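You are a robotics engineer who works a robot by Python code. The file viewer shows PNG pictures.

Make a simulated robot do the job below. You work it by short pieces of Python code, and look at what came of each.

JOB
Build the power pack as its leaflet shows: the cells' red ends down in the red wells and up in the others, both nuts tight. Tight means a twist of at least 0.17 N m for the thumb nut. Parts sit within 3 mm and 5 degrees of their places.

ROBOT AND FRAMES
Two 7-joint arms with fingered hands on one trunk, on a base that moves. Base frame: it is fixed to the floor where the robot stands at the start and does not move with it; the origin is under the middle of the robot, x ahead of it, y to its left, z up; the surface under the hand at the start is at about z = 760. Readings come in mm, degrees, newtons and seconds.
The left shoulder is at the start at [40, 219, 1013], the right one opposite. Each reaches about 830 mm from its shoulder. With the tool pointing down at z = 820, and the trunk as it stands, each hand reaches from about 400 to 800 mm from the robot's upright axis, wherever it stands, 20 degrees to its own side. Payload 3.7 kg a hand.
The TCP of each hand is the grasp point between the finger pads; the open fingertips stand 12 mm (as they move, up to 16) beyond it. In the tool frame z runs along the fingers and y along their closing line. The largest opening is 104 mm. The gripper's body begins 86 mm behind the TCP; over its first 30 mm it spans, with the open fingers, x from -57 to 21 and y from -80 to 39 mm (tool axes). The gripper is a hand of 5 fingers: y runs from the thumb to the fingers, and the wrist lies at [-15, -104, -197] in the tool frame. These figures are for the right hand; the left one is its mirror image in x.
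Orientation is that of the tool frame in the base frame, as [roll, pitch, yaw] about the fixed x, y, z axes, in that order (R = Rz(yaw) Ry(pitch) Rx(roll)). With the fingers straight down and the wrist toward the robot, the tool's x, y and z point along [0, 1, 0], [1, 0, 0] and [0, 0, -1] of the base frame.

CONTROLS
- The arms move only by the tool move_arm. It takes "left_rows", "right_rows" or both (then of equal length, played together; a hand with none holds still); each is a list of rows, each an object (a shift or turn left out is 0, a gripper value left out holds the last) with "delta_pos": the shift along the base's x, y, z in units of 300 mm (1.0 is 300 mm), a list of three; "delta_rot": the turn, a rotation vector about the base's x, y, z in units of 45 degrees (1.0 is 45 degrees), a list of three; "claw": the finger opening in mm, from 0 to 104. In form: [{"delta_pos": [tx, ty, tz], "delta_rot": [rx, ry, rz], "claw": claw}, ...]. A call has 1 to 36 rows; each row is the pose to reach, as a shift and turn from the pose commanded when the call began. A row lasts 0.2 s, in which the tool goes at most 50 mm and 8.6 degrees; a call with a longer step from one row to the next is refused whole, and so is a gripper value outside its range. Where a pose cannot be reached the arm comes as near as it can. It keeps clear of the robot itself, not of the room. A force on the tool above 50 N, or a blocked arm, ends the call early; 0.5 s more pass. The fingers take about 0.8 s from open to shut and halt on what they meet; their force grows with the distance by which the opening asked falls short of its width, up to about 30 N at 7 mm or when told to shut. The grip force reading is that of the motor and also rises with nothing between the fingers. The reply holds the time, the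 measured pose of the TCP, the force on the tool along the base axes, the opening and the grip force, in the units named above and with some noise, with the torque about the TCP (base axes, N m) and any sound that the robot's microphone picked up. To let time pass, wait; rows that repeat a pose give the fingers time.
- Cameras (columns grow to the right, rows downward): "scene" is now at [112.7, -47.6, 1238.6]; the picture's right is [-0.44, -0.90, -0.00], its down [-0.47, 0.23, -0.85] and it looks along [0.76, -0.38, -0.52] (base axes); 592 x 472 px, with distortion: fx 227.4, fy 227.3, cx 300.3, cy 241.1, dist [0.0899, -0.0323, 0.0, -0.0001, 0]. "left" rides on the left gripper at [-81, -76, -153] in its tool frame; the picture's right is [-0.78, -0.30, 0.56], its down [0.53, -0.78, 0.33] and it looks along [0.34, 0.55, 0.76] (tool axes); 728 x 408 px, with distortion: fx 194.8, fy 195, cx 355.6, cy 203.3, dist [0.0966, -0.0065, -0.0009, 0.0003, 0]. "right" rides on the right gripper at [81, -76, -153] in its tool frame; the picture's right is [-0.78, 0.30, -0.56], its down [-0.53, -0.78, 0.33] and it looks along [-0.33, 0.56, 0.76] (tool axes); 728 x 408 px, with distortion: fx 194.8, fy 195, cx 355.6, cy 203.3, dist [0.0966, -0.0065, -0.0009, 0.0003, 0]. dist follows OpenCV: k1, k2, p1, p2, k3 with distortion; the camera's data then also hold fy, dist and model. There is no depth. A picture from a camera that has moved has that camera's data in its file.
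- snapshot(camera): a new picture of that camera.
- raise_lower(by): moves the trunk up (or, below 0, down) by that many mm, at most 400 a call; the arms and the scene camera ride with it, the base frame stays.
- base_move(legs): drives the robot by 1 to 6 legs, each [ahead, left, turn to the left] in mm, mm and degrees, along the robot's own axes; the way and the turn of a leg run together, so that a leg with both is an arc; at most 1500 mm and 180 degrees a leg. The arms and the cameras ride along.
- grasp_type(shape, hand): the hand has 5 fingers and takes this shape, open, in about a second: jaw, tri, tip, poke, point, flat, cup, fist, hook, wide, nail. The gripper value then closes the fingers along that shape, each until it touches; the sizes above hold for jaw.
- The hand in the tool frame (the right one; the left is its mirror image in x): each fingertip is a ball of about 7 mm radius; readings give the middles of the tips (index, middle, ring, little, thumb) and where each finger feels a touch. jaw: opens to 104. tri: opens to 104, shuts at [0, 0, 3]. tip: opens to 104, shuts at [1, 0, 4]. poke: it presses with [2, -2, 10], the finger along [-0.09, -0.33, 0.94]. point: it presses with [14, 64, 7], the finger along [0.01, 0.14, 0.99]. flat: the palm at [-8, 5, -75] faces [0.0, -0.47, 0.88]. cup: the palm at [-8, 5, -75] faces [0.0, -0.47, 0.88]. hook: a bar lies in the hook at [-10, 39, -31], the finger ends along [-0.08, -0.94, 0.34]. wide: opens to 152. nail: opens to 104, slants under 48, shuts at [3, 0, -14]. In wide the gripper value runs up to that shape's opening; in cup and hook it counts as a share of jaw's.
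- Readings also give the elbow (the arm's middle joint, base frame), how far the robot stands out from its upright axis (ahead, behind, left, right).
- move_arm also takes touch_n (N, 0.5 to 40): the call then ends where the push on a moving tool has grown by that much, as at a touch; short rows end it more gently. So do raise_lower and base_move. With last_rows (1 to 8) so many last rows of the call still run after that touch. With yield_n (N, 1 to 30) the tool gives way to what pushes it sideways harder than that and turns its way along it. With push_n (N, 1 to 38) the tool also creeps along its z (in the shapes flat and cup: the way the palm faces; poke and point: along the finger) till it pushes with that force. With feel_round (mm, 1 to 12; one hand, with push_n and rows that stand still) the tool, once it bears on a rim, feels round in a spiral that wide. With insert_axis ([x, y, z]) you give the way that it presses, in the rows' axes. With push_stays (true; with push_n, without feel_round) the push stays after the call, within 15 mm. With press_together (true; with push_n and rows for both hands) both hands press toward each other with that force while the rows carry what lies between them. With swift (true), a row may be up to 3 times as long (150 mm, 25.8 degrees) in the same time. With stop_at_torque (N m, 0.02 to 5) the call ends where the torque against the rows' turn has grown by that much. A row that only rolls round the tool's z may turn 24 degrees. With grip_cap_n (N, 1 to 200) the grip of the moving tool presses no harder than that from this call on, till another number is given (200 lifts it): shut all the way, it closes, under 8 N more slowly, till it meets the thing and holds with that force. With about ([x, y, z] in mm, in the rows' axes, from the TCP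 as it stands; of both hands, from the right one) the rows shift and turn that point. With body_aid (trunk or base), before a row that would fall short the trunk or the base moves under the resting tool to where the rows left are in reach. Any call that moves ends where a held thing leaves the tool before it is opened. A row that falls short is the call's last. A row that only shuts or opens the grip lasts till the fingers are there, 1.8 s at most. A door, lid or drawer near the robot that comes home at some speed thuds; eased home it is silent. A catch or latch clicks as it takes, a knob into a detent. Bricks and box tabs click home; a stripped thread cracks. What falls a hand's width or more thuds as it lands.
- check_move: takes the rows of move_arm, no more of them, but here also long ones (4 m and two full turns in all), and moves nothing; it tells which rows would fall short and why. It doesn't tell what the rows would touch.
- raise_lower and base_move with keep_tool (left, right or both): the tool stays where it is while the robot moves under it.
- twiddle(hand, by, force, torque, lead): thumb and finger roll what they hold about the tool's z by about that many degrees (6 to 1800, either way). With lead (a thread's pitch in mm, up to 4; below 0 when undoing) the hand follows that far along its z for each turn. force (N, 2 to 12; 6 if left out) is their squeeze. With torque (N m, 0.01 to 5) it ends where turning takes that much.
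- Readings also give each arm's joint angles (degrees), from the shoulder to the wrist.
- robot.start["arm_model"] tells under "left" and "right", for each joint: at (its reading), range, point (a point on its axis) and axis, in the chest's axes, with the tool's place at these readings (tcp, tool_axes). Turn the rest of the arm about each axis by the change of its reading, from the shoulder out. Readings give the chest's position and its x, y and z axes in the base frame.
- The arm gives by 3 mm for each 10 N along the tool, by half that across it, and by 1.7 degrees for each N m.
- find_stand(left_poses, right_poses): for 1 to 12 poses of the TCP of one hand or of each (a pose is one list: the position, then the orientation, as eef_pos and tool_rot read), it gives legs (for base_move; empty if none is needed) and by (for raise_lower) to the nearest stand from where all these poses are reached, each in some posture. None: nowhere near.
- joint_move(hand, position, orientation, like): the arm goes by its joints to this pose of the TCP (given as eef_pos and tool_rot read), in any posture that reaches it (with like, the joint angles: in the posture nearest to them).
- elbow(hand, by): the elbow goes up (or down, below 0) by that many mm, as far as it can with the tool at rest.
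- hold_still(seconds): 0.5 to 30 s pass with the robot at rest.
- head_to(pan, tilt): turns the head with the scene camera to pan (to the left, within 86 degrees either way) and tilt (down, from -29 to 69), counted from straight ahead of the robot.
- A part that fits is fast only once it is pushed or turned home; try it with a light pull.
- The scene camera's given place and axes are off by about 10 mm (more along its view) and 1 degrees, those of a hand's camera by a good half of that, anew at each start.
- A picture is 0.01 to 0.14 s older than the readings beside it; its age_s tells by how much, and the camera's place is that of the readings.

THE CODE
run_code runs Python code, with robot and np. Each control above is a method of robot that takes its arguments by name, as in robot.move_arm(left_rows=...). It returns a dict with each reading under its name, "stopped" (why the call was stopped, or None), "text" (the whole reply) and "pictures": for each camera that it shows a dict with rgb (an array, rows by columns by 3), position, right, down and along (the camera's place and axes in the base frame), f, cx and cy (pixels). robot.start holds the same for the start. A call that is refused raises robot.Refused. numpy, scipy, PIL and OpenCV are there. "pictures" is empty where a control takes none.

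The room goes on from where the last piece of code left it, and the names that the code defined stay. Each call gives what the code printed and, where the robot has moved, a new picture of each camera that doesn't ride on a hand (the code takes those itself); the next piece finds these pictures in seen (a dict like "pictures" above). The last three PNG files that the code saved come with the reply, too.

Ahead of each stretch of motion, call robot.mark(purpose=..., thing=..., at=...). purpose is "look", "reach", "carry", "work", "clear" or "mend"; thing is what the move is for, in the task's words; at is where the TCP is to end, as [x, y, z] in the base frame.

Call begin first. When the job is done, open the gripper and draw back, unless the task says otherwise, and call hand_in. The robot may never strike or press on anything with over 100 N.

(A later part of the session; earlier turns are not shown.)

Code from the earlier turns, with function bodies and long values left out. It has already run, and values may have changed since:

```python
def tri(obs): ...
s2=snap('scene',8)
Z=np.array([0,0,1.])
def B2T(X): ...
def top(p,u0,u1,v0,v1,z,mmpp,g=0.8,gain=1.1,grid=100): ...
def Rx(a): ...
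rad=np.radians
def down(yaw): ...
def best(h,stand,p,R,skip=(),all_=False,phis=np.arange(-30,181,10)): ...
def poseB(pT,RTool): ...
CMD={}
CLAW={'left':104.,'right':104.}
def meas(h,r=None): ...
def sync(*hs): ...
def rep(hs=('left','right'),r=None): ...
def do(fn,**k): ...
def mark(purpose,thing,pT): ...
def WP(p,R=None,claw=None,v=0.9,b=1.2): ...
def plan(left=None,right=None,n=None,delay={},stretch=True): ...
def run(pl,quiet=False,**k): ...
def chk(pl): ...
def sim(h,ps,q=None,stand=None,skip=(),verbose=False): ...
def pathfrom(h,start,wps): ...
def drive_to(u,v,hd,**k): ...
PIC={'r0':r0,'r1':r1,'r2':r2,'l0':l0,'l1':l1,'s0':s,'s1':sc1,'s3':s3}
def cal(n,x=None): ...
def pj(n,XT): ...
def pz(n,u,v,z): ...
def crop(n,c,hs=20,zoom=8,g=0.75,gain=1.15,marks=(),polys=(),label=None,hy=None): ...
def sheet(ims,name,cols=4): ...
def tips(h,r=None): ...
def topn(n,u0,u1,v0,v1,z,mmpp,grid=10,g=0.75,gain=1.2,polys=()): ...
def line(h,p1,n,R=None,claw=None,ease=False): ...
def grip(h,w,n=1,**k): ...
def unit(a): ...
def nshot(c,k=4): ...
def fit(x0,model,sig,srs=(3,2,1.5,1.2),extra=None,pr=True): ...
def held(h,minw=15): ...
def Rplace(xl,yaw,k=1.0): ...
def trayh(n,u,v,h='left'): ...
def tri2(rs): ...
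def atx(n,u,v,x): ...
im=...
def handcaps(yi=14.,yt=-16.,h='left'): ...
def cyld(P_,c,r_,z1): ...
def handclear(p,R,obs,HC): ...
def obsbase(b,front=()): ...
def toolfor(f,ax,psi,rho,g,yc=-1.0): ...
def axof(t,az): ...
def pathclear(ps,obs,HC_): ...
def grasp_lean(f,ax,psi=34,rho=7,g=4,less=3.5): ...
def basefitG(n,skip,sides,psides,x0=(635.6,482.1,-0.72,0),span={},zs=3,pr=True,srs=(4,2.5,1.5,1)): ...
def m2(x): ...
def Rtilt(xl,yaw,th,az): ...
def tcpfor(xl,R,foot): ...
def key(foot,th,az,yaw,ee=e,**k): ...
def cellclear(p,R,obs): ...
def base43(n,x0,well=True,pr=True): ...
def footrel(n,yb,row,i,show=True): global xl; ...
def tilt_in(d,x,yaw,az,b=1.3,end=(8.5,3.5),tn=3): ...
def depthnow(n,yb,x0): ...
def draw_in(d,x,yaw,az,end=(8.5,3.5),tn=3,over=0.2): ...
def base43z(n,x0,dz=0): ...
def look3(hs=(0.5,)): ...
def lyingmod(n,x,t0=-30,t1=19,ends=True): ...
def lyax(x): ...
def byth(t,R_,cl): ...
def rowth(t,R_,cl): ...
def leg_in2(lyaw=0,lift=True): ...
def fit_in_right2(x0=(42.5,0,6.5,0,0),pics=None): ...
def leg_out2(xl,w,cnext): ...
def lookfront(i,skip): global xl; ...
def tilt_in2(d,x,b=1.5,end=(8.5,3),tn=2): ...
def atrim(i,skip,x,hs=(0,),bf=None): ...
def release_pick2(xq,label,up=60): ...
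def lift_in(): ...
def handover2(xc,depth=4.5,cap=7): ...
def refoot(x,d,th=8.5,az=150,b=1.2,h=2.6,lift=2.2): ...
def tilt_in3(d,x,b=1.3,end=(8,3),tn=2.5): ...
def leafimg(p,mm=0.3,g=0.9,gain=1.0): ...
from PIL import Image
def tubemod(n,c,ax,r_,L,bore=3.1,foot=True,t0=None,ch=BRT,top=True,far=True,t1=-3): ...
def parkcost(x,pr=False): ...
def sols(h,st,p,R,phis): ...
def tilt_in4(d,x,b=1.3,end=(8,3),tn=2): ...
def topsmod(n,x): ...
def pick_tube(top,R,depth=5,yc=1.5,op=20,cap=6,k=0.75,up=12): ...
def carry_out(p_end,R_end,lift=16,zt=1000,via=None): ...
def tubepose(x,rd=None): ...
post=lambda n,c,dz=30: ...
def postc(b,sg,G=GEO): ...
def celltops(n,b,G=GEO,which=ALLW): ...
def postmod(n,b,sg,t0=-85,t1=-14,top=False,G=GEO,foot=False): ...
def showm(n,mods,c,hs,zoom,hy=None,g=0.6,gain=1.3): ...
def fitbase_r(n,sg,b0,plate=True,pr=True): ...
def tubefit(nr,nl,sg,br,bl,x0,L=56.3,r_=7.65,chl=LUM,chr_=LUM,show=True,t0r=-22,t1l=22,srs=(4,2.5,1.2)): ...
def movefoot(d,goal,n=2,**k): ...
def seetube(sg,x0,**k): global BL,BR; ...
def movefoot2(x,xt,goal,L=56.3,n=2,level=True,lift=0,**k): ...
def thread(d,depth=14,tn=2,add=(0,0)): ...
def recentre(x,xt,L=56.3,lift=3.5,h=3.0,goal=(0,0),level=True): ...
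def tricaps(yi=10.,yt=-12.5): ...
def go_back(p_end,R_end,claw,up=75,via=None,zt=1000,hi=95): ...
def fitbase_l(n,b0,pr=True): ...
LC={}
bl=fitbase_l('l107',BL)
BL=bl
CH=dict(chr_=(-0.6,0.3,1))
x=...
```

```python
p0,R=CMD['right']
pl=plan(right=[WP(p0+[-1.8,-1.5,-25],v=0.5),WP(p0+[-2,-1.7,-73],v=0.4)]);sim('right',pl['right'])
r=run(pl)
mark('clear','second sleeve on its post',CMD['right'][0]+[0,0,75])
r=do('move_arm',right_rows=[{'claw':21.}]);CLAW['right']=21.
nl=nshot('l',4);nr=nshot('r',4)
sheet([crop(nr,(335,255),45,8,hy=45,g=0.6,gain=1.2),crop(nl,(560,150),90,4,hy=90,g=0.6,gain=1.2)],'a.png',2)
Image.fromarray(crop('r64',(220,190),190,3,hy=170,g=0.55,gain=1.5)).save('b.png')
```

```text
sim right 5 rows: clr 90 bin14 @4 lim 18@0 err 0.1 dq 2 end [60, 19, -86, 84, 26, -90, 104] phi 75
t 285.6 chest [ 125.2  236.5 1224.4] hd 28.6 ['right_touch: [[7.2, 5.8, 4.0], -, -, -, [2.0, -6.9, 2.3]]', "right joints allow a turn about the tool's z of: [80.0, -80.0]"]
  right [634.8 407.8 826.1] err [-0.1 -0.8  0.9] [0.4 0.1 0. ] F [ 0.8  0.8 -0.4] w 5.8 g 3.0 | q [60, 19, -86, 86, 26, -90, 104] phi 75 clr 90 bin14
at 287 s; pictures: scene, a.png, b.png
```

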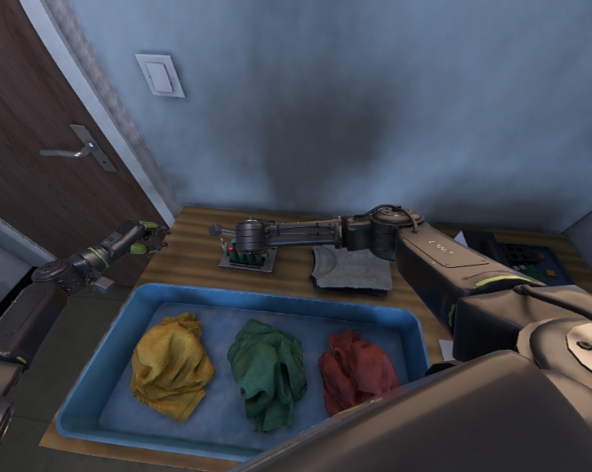

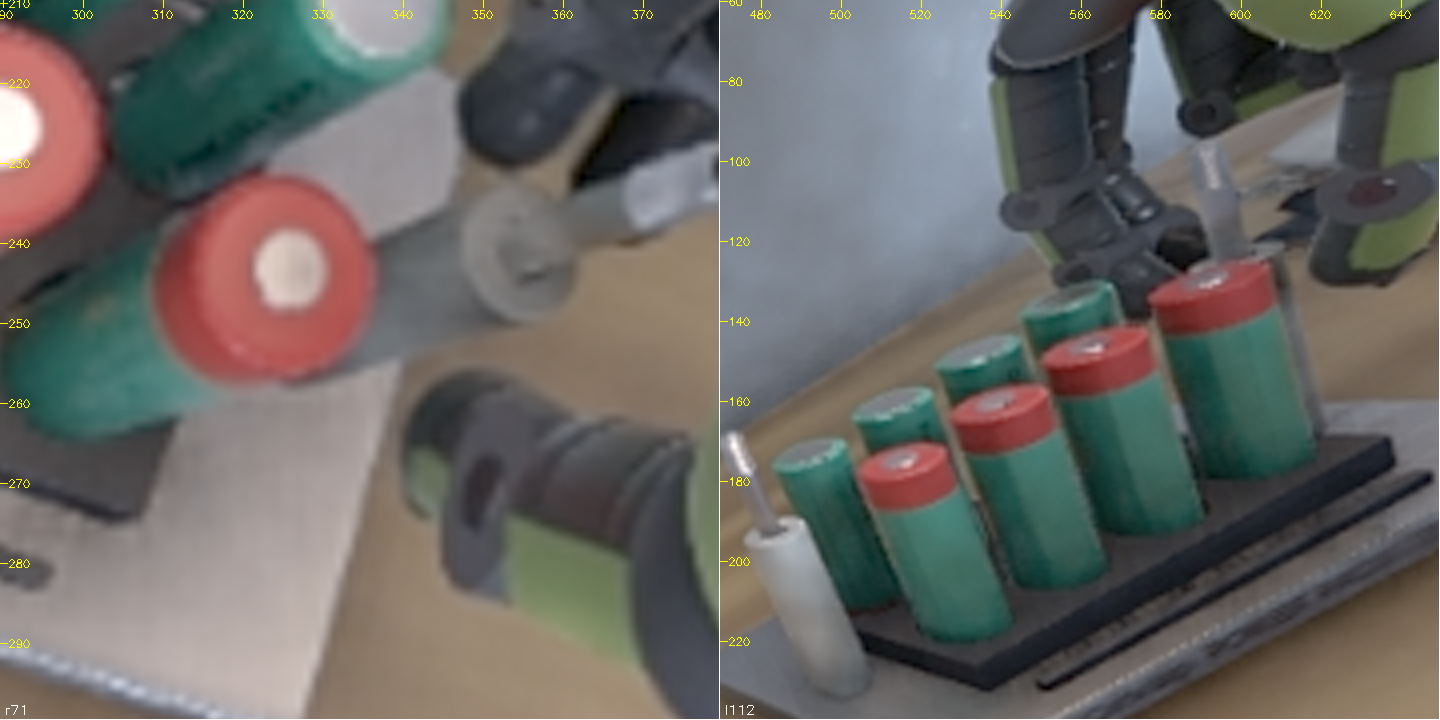

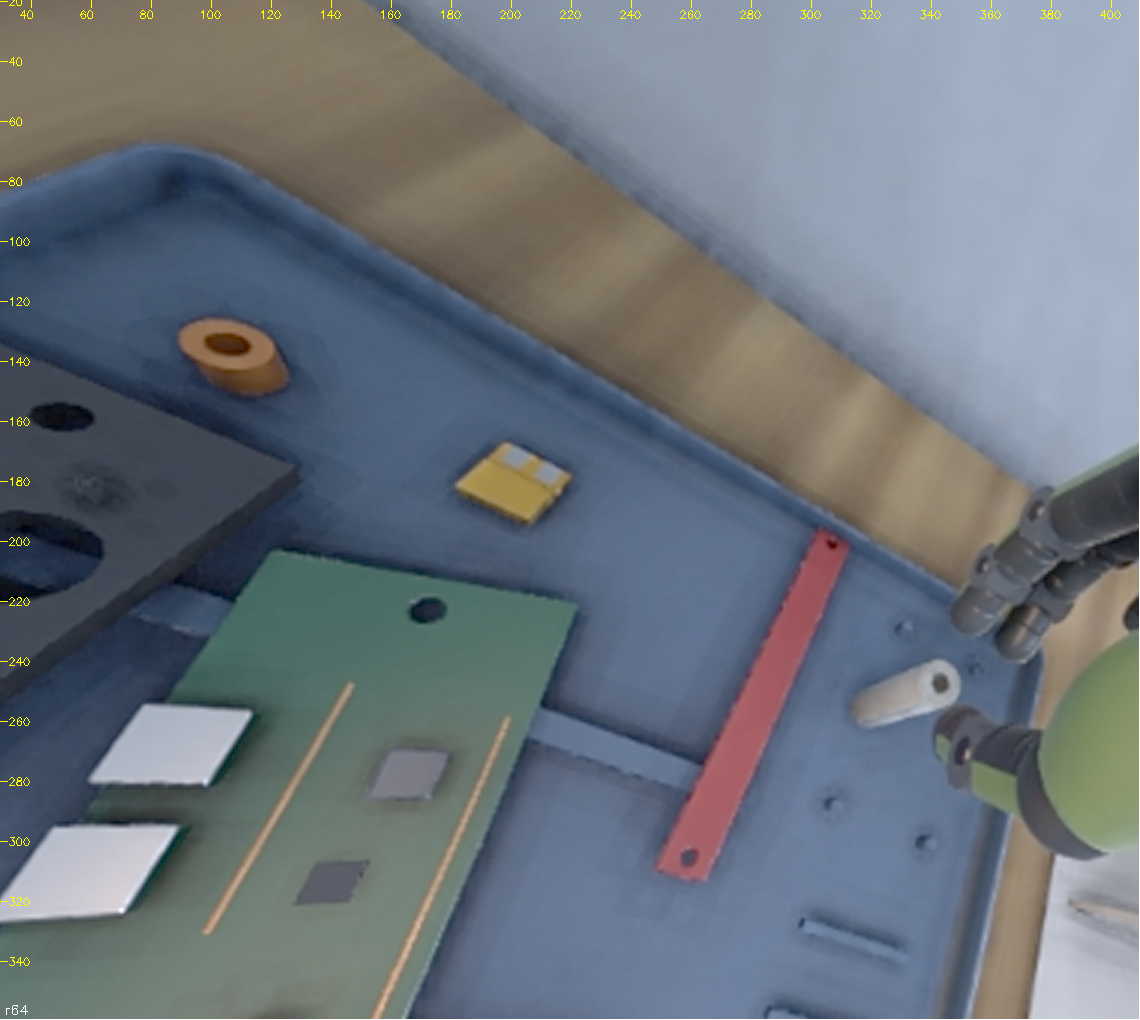

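```python
def triT(*obs):
    X,e=tri([(cal(n),u,v) for n,u,v in obs]);return np.round(B2T(X),1),[np.abs(k).max() for k in e]
print('corner',triT(('r37',235.5,86),('r64',129,175.5)),'hole',triT(('r37',207.7,67.5),('r64',50,158.3)))
print('pcb hole',triT(('r37',256,114.5),('r64',172.3,223),('r29',189,101)),'pcb c',triT(('r37',277.8,121.8),('r64',222.3,221),('r29',235.7,119)))
print('red holes',triT(('r37',302.5,166.7),('r64',259.5,305.3),('r29',273.5,195.3),('r53',280.3,267.3)),triT(('r37',322.3,130),('r64',307,200.8),('r29',315.3,129),('r53',315.7,185.5)))
print('spacer',triT(('r37',223.8,63),('r64',105.5,134)))
sheet([topn('r37',720,835,-480,-270,779,0.16,g=0.5,gain=1.7),topn('r2',720,835,-480,-270,779,0.16,g=0.5,gain=1.7)],'a.png',1)
```

```text
corner (array([ 747.6, -441. ,  773. ]), [np.float64(0.6), np.float64(1.5)]) hole (array([ 775.8, -429.1,  778.4]), [np.float64(0.7), np.float64(2.1)])
pcb hole (array([ 706.6, -421.3,  772. ]), [np.float64(0.7), np.float64(0.4), np.float64(1.5)]) pcb c (array([ 680.9, -439. ,  770. ]), [np.float64(0.6), np.float64(0.4), np.float64(1.2)])
red holes (array([ 614.3, -387.7,  776.2]), [np.float64(0.8), np.float64(0.8), np.float64(0.5), np.float64(0.9)]) (array([ 622.3, -505.6,  766.8]), [np.float64(0.4), np.float64(0.5), np.float64(0.7), np.float64(0.7)])
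spacer (array([ 775.9, -461.1,  775.2]), [np.float64(0.5), np.float64(1.2)])
at 287 s; pictures: a.png
```

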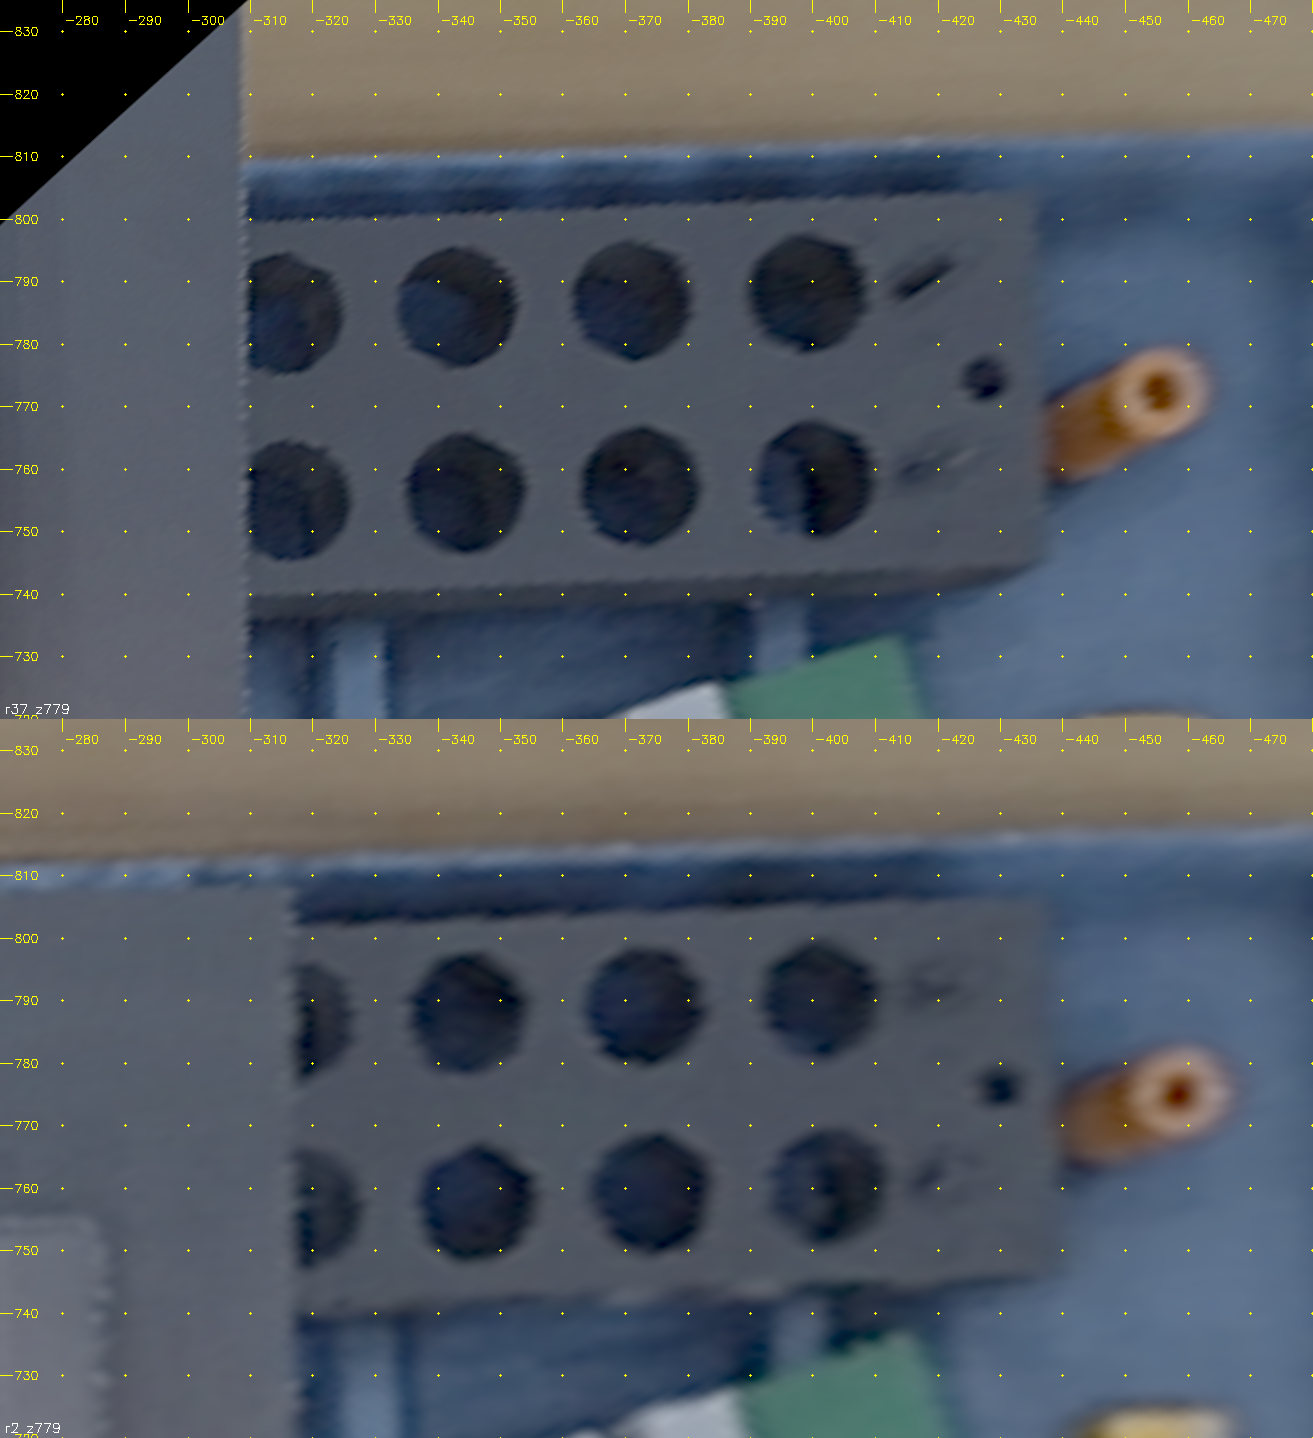

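```python
def score(h,st,p,R,skip=('table',),mn=15):
    o=best(h,st,p,R,skip,all_=True,phis=np.arange(30,181,10))
    v=[(min((c[0]-mn)/2,m_),ph,c,q_) for c,ph,q_,m_ in o if q_[5]<0]
    return max(v,key=lambda t:t[0]) if v else (-99,0,(0,'-',0),None)
T2=[('plate',(773,-355,779),down(2)),('pcb',(685,-355,774),down(15)),('sp2',(776,-461,772),down(-45)),('fuse',(715,-462,768),Rx(rad(-35))@down(0)),('red',(618,-447,772),down(4)),
    ('mid',(636,482,835),down(-1)),('bar',(651,482,840),down(-1)),('pL',(636,552,845),down(25)),('pR',(635,412,845),down(0))]
for u0 in (140,160):
  for v0 in (140,170,200):
    for hd in (22,30,38):
        st=(u0,v0,hd,1226);print(st[:3],' '.join('%s:%.0f'%(nm,score('right',st,p,R)[0]) for nm,p,R in T2))
pp=[poseB(p,R) for nm,p,R in T2 if nm in('plate','mid')]
print(robot.find_stand(right_poses=pp)['text'][:400])
```

```text
(140, 140, 22) plate:10 pcb:6 sp2:-99 fuse:1 red:-3 mid:-99 bar:-99 pL:-99 pR:16
(140, 140, 30) plate:10 pcb:11 sp2:20 fuse:1 red:-18 mid:10 bar:9 pL:-99 pR:28
(140, 140, 38) plate:10 pcb:7 sp2:22 fuse:1 red:-17 mid:24 bar:24 pL:17 pR:34
(140, 170, 22) plate:10 pcb:7 sp2:-99 fuse:1 red:-2 mid:4 bar:3 pL:-99 pR:23
(140, 170, 30) plate:10 pcb:11 sp2:-99 fuse:1 red:2 mid:18 bar:18 pL:11 pR:32
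(140, 170, 38) plate:10 pcb:3 sp2:-99 fuse:1 red:2 mid:30 bar:31 pL:25 pR:33
(140, 200, 22) plate:-99 pcb:11 sp2:-99 fuse:1 red:-6 mid:13 bar:13 pL:5 pR:29
(140, 200, 30) plate:-99 pcb:11 sp2:-99 fuse:1 red:-7 mid:25 bar:25 pL:20 pR:35
(140, 200, 38) plate:-99 pcb:11 sp2:-99 fuse:1 red:-99 mid:35 bar:35 pL:32 pR:32
(160, 140, 22) plate:10 pcb:3 sp2:25 fuse:1 red:-19 mid:-99 bar:-99 pL:-99 pR:17
(160, 140, 30) plate:10 pcb:11 sp2:29 fuse:1 red:-22 mid:11 bar:10 pL:-99 pR:28
(160, 140, 38) plate:10 pcb:4 sp2:29 fuse:1 red:-16 mid:24 bar:24 pL:18 pR:32
(160, 170, 22) plate:10 pcb:9 sp2:-99 fuse:1 red:0 mid:6 bar:5 pL:-99 pR:23
(160, 170, 30) plate:10 pcb:4 sp2:-99 fuse:1 red:5 mid:18 bar:19 pL:12 pR:31
(160, 170, 38) plate:10 pcb:-1 sp2:-99 fuse:1 red:-14 mid:30 bar:30 pL:25 pR:31
(160, 200, 22) plate:10 pcb:11 sp2:-99 fuse:1 red:-1 mid:14 bar:13 pL:7 pR:28
(160, 200, 30) plate:10 pcb:11 sp2:-99 fuse:1 red:-0 mid:25 bar:25 pL:20 pR:33
(160, 200, 38) plate:10 pcb:6 sp2:-99 fuse:1 red:-6 mid:33 bar:34 pL:32 pR:30
legs: [[-75.0, -75.0, 0.0], [0.0, 0.0, 15.0]]
by: -100.0
at 287 s; pictures: scene
```

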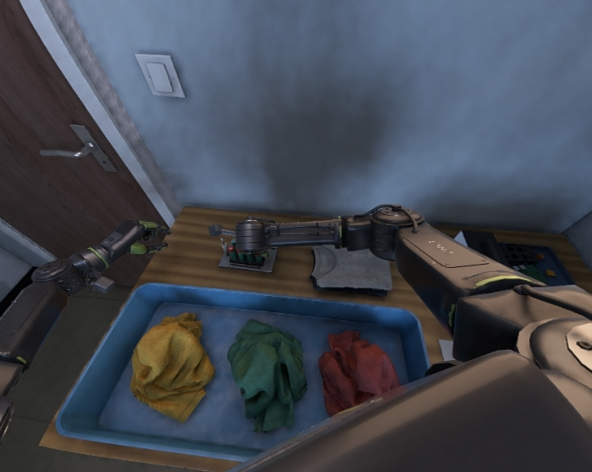

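```python
ims=[]
for k in ['r2','r3','r49','r4','r10','r44','r1','l2']:
    uv=pj(k,np.array([[795,-140,767.]]))[0];print(k,uv)
    if 0<uv[0]<728 and 0<uv[1]<408: ims.append(topn(k,740,830,-260,-90,767,0.2,g=0.55,gain=1.6))
sheet(ims,'a.png',2)
```

```text
r2 [ 93.5 171.2]
r3 [-195.3   29.8]
r49 [-82.7   4. ]
r4 [-373.   -98.8]
r10 [504.  269.1]
r44 [528.4 272.3]
r1 [378.8 272.2]
l2 [414.1 234.1]
at 287 s; pictures: a.png
```

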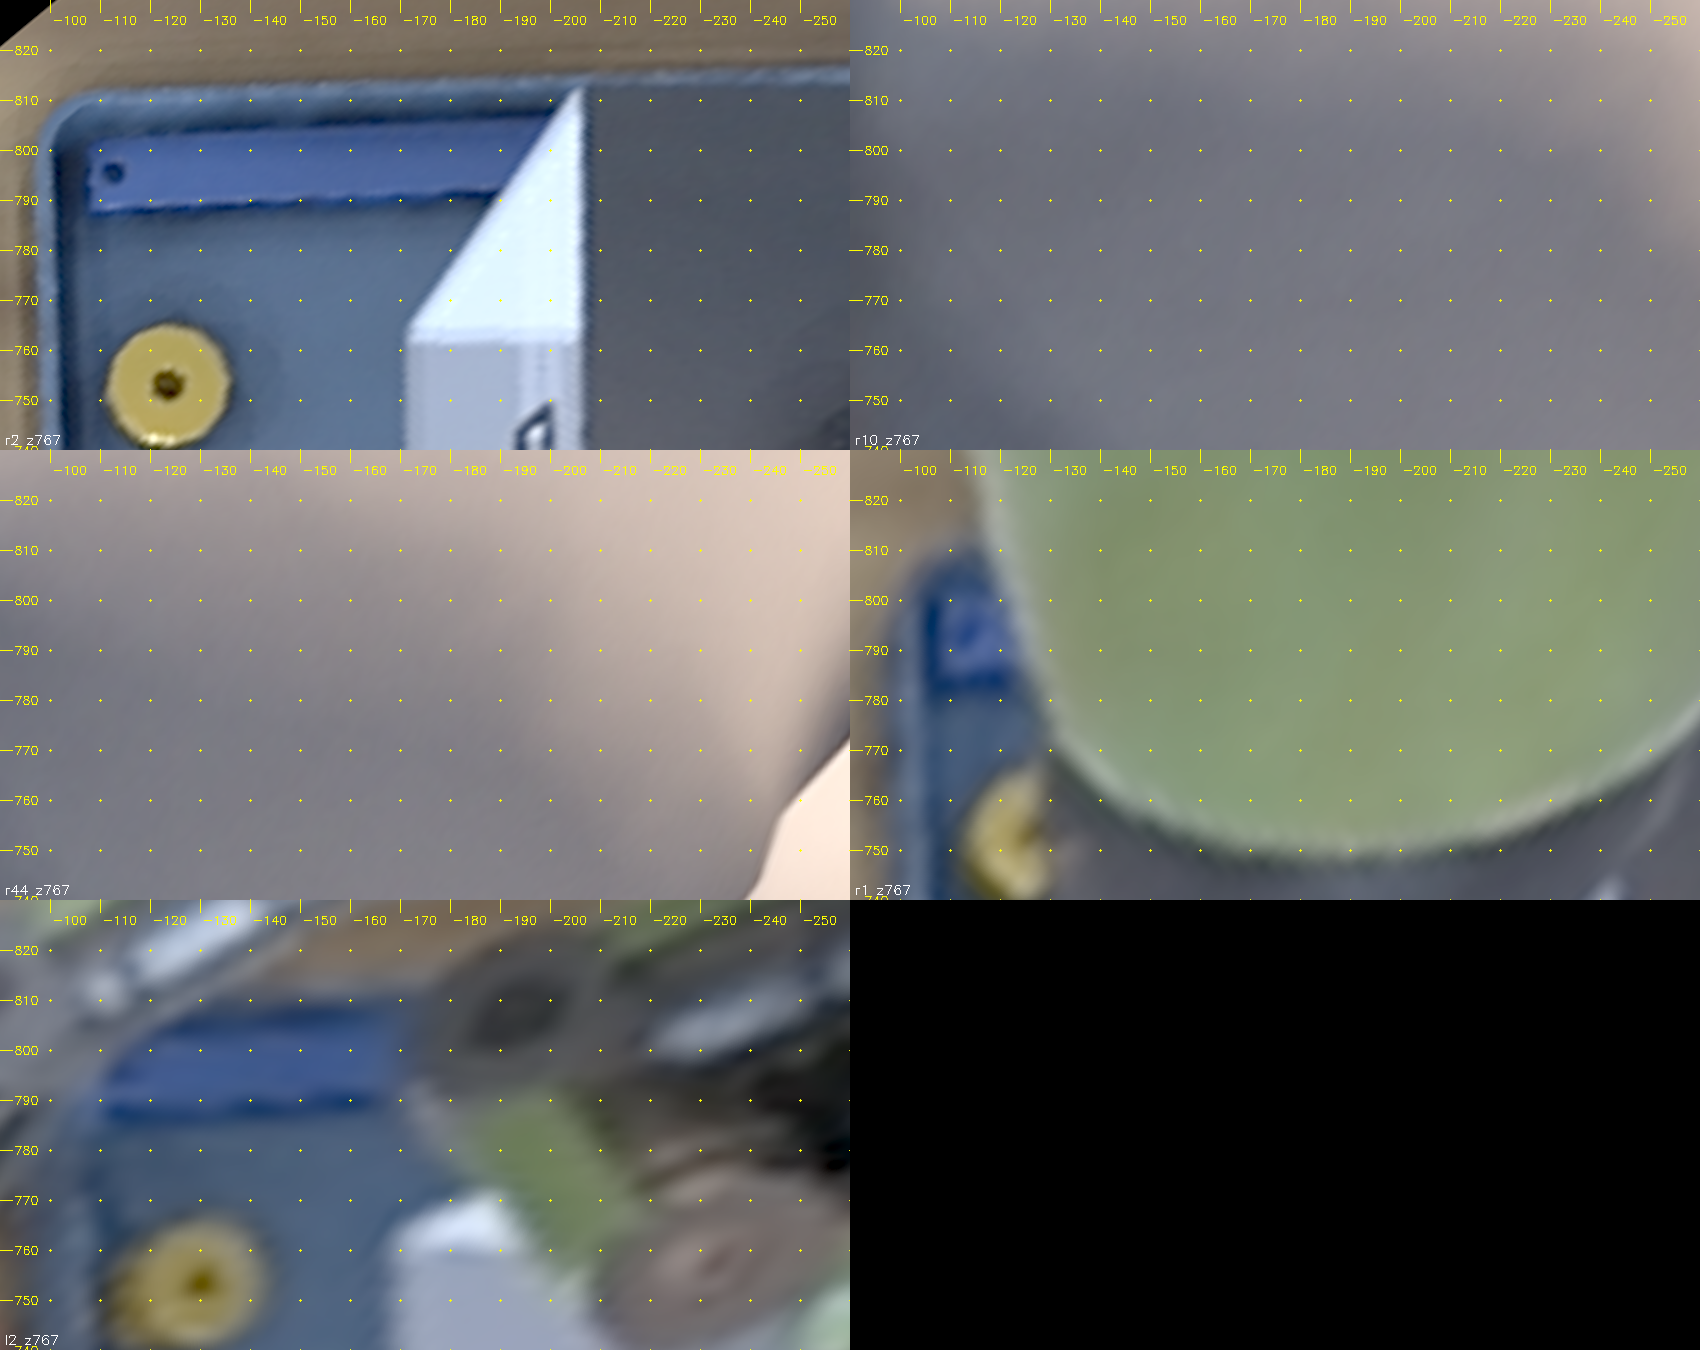

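```python
def score2(h,st,p,R,skip=('table',),mn=15,flip=None,phis=np.arange(40,191,10)):
    o=best(h,st,p,R,skip,all_=True,phis=phis)
    v=[(min((c[0]-mn)/2,m_),ph,c,q_) for c,ph,q_,m_ in o if flip is None or (q_[5]>0)==flip]
    return max(v,key=lambda t:t[0]) if v else (-99,0,(0,'-',0),None)
NC=('table','cover','handle')
for st in [(u0,v0,hd,z0) for u0,v0 in ((130,150),(130,110),(130,70),(155,150),(155,110)) for hd in (30,42,55) for z0 in (1228,)]:
    o=[]
    for yw_ in (4,-12,-25): s_=score2('right',st,(618,-447,759),down(yw_),NC,flip=False);o.append('%.0f@%d'%s_[:2])
    print(st,'red',o,'pcb195 %.0f/%.0f'%(score2('right',st,(685,-355,774),down(195),NC,flip=False)[0],score2('right',st,(685,-355,774),down(195),NC,flip=True)[0]),
      'mid180 %.0f/%.0f'%(score2('right',st,(636,482,850),down(180),flip=False)[0],score2('right',st,(636,482,850),down(180),flip=True)[0]),'mid0 %.0f'%score2('right',st,(636,482,835),down(0),flip=False)[0],
      'pL %.0f'%score2('right',st,(636,552,845),down(30),flip=False)[0],'cov %.0f/%.0f'%(score2('right',st,(680,-217,885),down(-90),NC,flip=False)[0],score2('right',st,(590,-43,885),down(-90),NC,flip=False)[0]))
```

```text
(130, 150, 30, 1228) red ['3@190', '3@180', '-21@120'] pcb195 -99/-99 mid180 -99/-99 mid0 13 pL 3 cov 25/-99
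(130, 150, 42, 1228) red ['3@190', '-18@120', '-18@120'] pcb195 -99/-99 mid180 -99/-99 mid0 32 pL 29 cov 30/1
(130, 150, 55, 1228) red ['-99@0', '-18@120', '-12@130'] pcb195 -99/-99 mid180 -99/-99 mid0 33 pL 45 cov 26/11
(130, 110, 30, 1228) red ['5@180', '7@180', '11@180'] pcb195 -99/-99 mid180 -99/-99 mid0 -99 pL -99 cov 23/-99
(130, 110, 42, 1228) red ['-18@120', '-22@120', '-21@120'] pcb195 -99/-99 mid180 -99/-99 mid0 23 pL 16 cov 24/2
(130, 110, 55, 1228) red ['-18@120', '-24@50', '-14@130'] pcb195 -99/-99 mid180 -99/-99 mid0 35 pL 42 cov 27/9
(130, 70, 30, 1228) red ['9@180', '10@180', '5@180'] pcb195 16/16 mid180 -99/-99 mid0 -99 pL -99 cov 21/-99
(130, 70, 42, 1228) red ['-21@120', '-23@120', '2@190'] pcb195 16/16 mid180 -99/-99 mid0 -99 pL -99 cov 21/3
(130, 70, 55, 1228) red ['-25@50', '-16@130', '-14@130'] pcb195 16/16 mid180 -99/-99 mid0 35 pL 31 cov 23/8
(155, 150, 30, 1228) red ['7@190', '-21@120', '10@180'] pcb195 -99/-99 mid180 -99/-99 mid0 14 pL 7 cov 26/-99
(155, 150, 42, 1228) red ['1@190', '-18@120', '-18@120'] pcb195 -99/-99 mid180 -99/-99 mid0 32 pL 29 cov 27/7
(155, 150, 55, 1228) red ['-99@0', '-16@120', '-11@130'] pcb195 -99/-99 mid180 -99/-99 mid0 31 pL 45 cov 23/7
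(155, 110, 30, 1228) red ['-21@120', '10@180', '13@180'] pcb195 16/16 mid180 -99/-99 mid0 -99 pL -99 cov 22/1
(155, 110, 42, 1228) red ['-18@120', '-16@130', '-14@130'] pcb195 16/16 mid180 -99/-99 mid0 23 pL 18 cov 23/7
(155, 110, 55, 1228) red ['-24@70', '-27@50', '-25@50'] pcb195 16/16 mid180 -99/-99 mid0 33 pL 41 cov 23/8
at 287 s; pictures: none, as the robot has not moved
```

```python
import inspect
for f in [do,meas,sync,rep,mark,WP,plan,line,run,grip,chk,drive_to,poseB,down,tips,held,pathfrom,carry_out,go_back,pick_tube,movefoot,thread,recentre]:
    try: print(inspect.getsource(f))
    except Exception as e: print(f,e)
```

```text
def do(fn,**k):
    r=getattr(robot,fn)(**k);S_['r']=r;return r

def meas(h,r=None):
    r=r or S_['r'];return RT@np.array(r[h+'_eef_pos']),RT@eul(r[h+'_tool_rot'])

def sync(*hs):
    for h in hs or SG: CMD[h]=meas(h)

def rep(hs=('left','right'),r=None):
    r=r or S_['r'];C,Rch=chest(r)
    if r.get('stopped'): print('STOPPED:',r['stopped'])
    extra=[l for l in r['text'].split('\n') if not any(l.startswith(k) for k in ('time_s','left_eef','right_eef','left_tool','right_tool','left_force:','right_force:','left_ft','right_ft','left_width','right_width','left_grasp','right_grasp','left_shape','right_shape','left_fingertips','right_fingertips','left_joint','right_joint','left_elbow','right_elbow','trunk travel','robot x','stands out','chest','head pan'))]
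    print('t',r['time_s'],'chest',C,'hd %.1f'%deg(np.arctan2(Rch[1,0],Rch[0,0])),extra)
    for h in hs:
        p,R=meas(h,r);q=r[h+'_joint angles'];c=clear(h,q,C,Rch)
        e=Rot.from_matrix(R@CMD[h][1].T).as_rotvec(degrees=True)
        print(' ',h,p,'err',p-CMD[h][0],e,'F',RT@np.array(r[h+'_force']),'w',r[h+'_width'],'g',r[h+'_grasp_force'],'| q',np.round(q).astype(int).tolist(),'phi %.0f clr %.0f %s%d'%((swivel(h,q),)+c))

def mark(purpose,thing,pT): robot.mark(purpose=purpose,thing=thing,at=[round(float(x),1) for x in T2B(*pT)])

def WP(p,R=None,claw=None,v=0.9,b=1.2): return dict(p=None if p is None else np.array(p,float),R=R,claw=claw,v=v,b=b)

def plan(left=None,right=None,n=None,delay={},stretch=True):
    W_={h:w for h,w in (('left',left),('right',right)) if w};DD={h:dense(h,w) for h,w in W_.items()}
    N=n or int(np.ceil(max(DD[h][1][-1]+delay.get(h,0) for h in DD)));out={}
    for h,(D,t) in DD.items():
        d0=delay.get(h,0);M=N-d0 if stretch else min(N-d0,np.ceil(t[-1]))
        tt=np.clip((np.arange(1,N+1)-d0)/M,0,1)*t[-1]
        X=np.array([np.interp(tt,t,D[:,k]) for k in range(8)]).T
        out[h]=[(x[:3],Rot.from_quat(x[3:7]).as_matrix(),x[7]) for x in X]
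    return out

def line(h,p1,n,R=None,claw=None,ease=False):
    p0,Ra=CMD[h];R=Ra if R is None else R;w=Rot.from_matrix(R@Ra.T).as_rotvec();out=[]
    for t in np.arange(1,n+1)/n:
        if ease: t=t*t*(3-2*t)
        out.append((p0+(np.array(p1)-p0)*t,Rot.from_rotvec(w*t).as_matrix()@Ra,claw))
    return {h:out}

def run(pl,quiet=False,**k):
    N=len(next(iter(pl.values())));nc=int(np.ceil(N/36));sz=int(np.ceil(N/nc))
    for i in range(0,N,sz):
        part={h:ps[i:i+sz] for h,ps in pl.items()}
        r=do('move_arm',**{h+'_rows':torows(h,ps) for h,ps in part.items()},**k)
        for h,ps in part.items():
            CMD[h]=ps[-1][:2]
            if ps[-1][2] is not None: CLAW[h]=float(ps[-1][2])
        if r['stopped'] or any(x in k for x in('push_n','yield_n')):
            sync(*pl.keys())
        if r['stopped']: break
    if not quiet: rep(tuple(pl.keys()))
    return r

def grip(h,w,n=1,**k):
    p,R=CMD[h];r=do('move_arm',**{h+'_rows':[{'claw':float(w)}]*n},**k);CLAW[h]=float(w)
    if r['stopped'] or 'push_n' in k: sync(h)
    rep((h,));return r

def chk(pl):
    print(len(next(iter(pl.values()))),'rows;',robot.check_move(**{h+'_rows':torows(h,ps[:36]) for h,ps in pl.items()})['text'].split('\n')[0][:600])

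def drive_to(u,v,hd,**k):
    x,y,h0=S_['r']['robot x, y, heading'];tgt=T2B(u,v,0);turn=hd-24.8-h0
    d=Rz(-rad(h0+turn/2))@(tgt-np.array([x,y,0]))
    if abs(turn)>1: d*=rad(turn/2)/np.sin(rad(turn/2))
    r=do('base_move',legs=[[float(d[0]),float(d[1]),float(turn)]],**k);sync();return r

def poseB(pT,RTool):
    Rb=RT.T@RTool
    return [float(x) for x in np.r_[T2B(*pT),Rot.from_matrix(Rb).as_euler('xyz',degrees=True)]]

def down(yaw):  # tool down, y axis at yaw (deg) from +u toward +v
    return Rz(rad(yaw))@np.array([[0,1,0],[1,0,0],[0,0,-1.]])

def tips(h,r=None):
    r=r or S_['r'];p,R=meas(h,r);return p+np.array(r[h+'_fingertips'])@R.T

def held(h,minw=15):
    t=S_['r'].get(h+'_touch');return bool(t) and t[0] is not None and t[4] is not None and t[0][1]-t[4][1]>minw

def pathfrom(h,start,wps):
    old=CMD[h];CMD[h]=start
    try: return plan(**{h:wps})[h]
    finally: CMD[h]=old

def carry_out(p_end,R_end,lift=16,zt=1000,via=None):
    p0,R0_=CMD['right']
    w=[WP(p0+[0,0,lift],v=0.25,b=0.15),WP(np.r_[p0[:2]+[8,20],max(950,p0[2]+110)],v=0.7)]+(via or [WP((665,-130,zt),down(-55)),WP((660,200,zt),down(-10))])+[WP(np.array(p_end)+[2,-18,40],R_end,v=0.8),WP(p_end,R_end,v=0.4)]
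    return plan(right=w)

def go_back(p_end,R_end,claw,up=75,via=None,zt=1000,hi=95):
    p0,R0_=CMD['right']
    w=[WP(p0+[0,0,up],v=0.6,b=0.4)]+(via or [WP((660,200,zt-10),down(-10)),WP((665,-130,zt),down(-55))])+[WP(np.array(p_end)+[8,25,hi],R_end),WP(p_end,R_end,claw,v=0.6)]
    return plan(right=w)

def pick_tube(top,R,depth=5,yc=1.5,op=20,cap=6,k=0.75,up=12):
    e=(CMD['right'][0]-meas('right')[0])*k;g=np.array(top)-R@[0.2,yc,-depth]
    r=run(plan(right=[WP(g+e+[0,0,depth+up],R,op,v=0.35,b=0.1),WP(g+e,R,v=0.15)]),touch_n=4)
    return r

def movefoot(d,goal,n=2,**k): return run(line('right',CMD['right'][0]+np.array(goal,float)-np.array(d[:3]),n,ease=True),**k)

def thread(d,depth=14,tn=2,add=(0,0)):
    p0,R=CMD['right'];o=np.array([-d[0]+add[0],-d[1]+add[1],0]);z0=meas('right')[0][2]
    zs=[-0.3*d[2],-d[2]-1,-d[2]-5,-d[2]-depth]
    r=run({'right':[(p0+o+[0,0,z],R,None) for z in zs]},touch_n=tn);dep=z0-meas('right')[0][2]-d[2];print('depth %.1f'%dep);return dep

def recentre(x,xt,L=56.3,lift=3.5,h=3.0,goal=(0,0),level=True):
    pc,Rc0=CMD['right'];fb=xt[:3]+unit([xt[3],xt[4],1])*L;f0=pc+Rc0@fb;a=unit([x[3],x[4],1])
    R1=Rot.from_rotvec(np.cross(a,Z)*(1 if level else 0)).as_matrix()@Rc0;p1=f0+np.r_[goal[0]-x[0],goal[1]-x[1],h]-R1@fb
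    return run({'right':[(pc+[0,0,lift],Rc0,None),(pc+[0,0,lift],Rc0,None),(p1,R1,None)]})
at 287 s; pictures: none, as the robot has not moved
```

```python
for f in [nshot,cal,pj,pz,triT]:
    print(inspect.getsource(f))
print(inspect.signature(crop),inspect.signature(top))
n=nshot('s',4);print(n)
Image.fromarray(PIC[n]['rgb']).resize((1184,944),Image.LANCZOS).save('a.png')
im=leafimg(cal('r0'),0.33)
Image.fromarray(im).save('b.png')
Image.fromarray(topn('r64',560,830,-540,-80,770,0.4)).save('c.png')
```

```text
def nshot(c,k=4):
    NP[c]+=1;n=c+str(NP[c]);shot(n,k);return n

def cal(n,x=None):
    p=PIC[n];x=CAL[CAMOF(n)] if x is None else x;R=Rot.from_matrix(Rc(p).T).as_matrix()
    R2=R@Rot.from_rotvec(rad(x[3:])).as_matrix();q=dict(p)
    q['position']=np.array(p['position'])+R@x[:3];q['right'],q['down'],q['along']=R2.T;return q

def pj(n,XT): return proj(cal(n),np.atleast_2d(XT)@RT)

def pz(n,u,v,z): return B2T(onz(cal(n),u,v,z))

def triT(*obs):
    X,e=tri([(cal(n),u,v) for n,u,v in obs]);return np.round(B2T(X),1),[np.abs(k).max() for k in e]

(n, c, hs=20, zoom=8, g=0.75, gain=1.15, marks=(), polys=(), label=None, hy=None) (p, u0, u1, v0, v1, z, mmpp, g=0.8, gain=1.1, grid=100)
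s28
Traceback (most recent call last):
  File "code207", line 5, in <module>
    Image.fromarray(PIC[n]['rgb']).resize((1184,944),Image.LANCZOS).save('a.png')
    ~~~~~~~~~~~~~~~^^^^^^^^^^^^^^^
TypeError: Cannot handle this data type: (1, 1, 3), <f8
at 287 s; pictures: none, as the robot has not moved
```

```python
def u8(a): return np.clip(a,0,255).astype(np.uint8)
Image.fromarray(u8(PIC[n]['rgb'])).resize((1184,944),Image.LANCZOS).save('a.png')
im=leafimg(cal('r0'),0.33)
Image.fromarray(im).save('b.png')
Image.fromarray(topn('r64',560,830,-540,-80,770,0.4)).save('c.png')
```

```text
at 287 s; pictures: a.png, b.png, c.png
```

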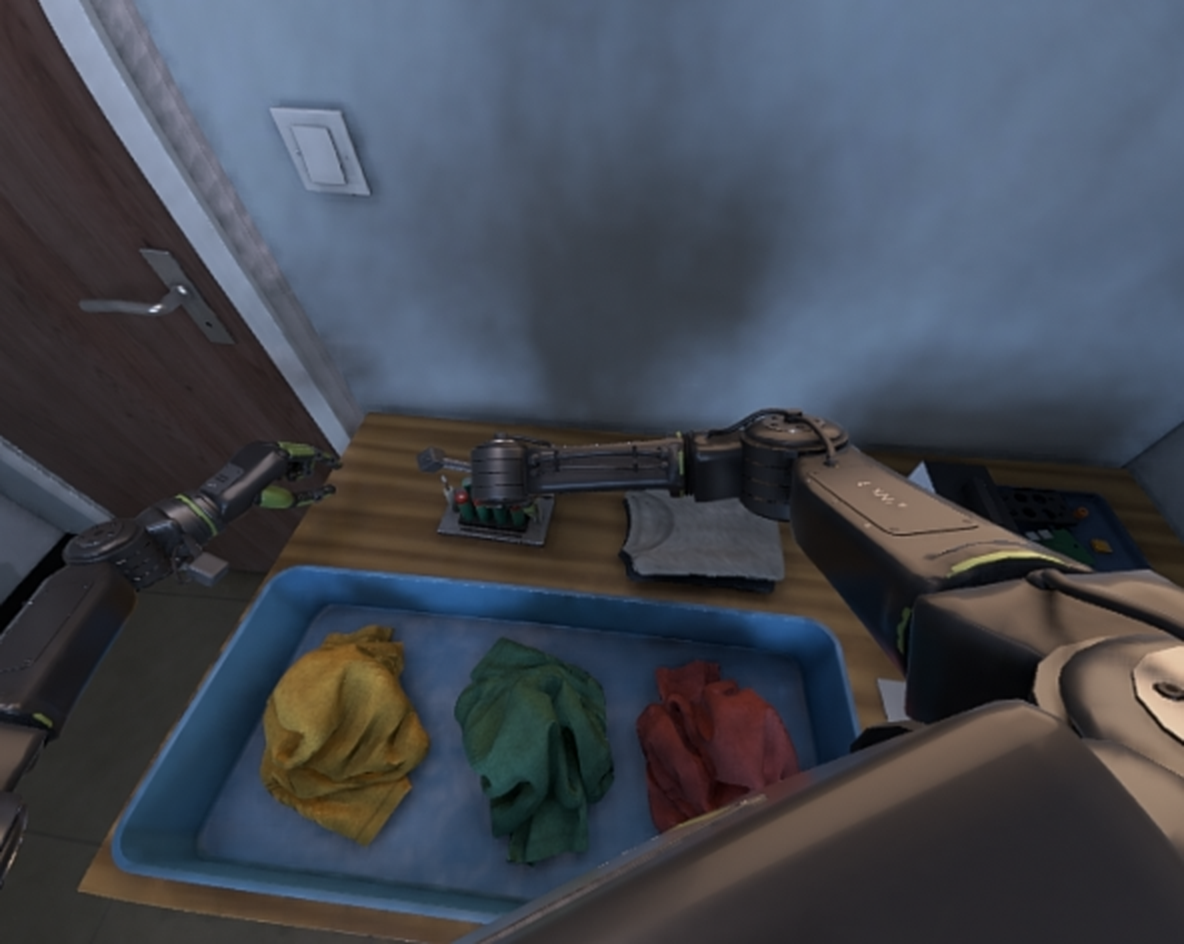

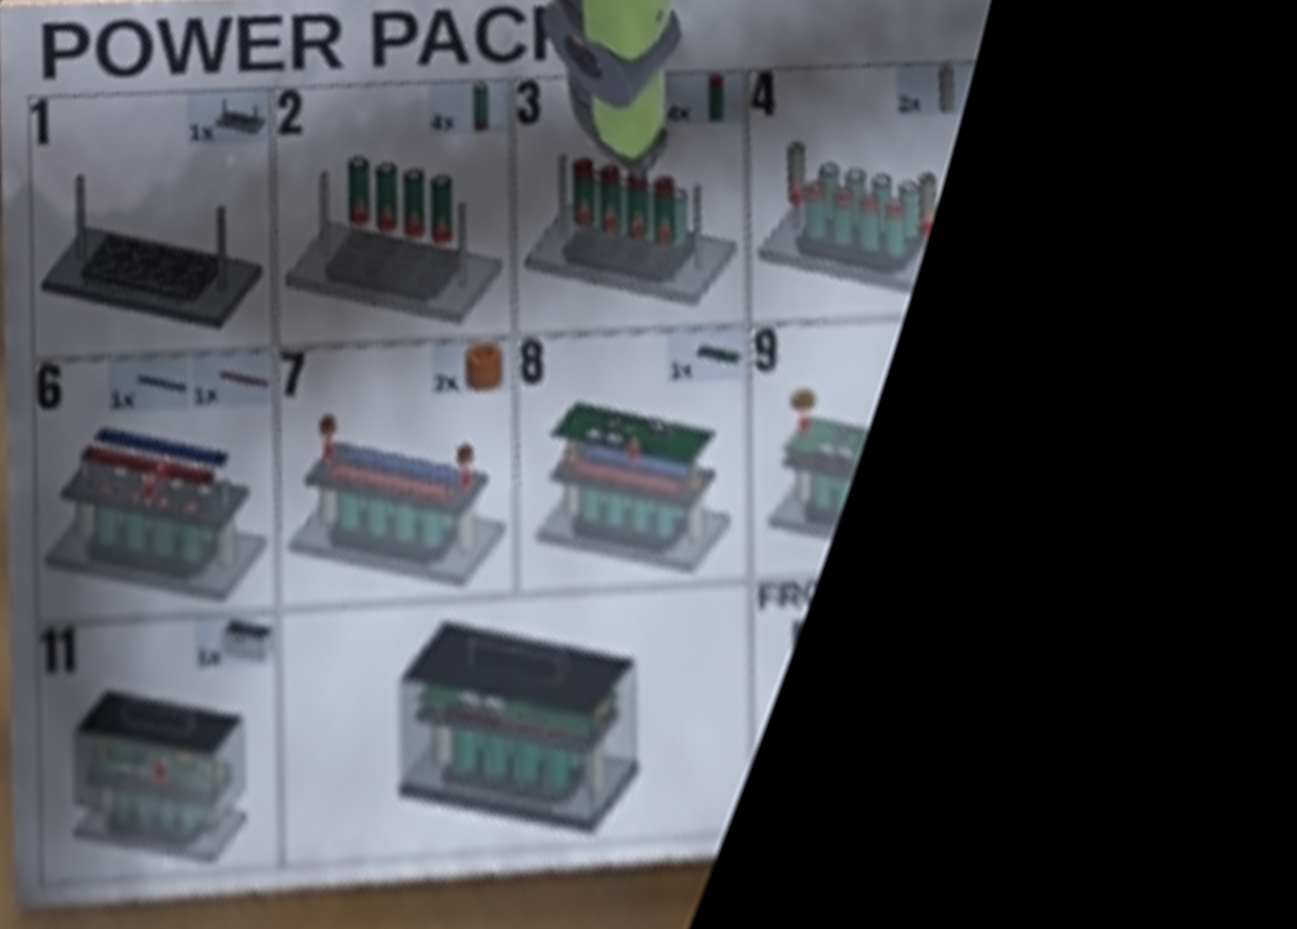

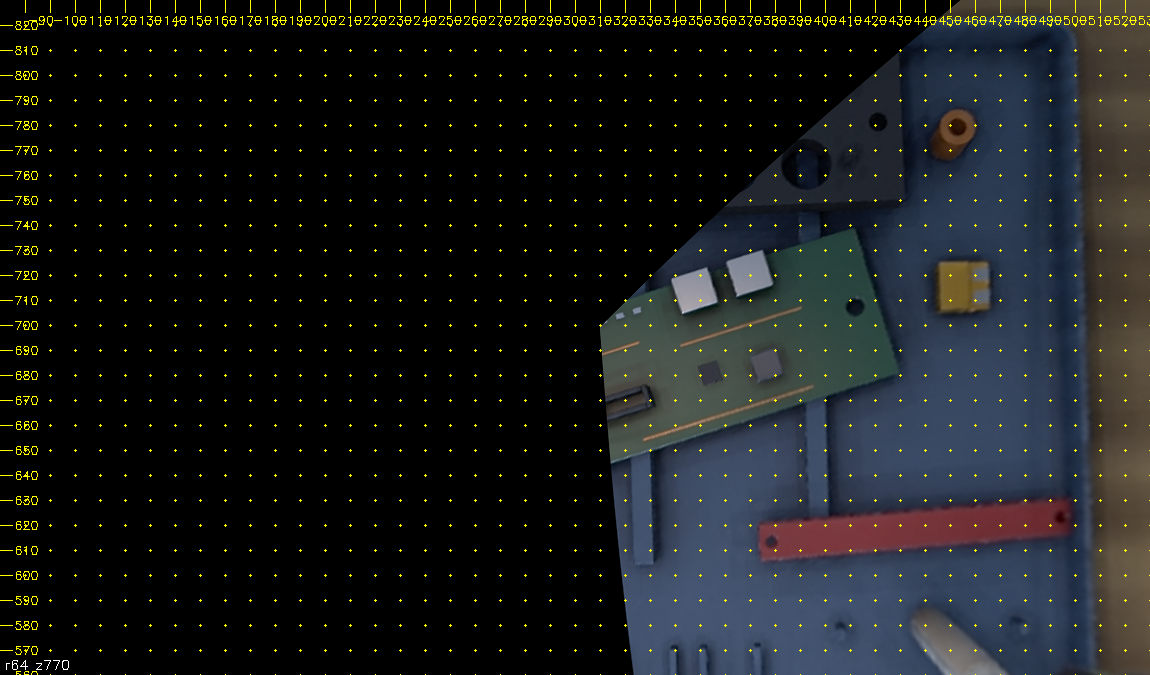

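```python
Image.fromarray(topn('r2',540,840,-540,-80,775,0.4,grid=20)).save('a.png')
Image.fromarray(topn('r53',540,840,-540,-80,775,0.4,grid=20)).save('b.png')
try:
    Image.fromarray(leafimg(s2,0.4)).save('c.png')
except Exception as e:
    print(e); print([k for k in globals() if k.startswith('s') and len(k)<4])
```

```text
at 287 s; pictures: a.png, b.png, c.png
```

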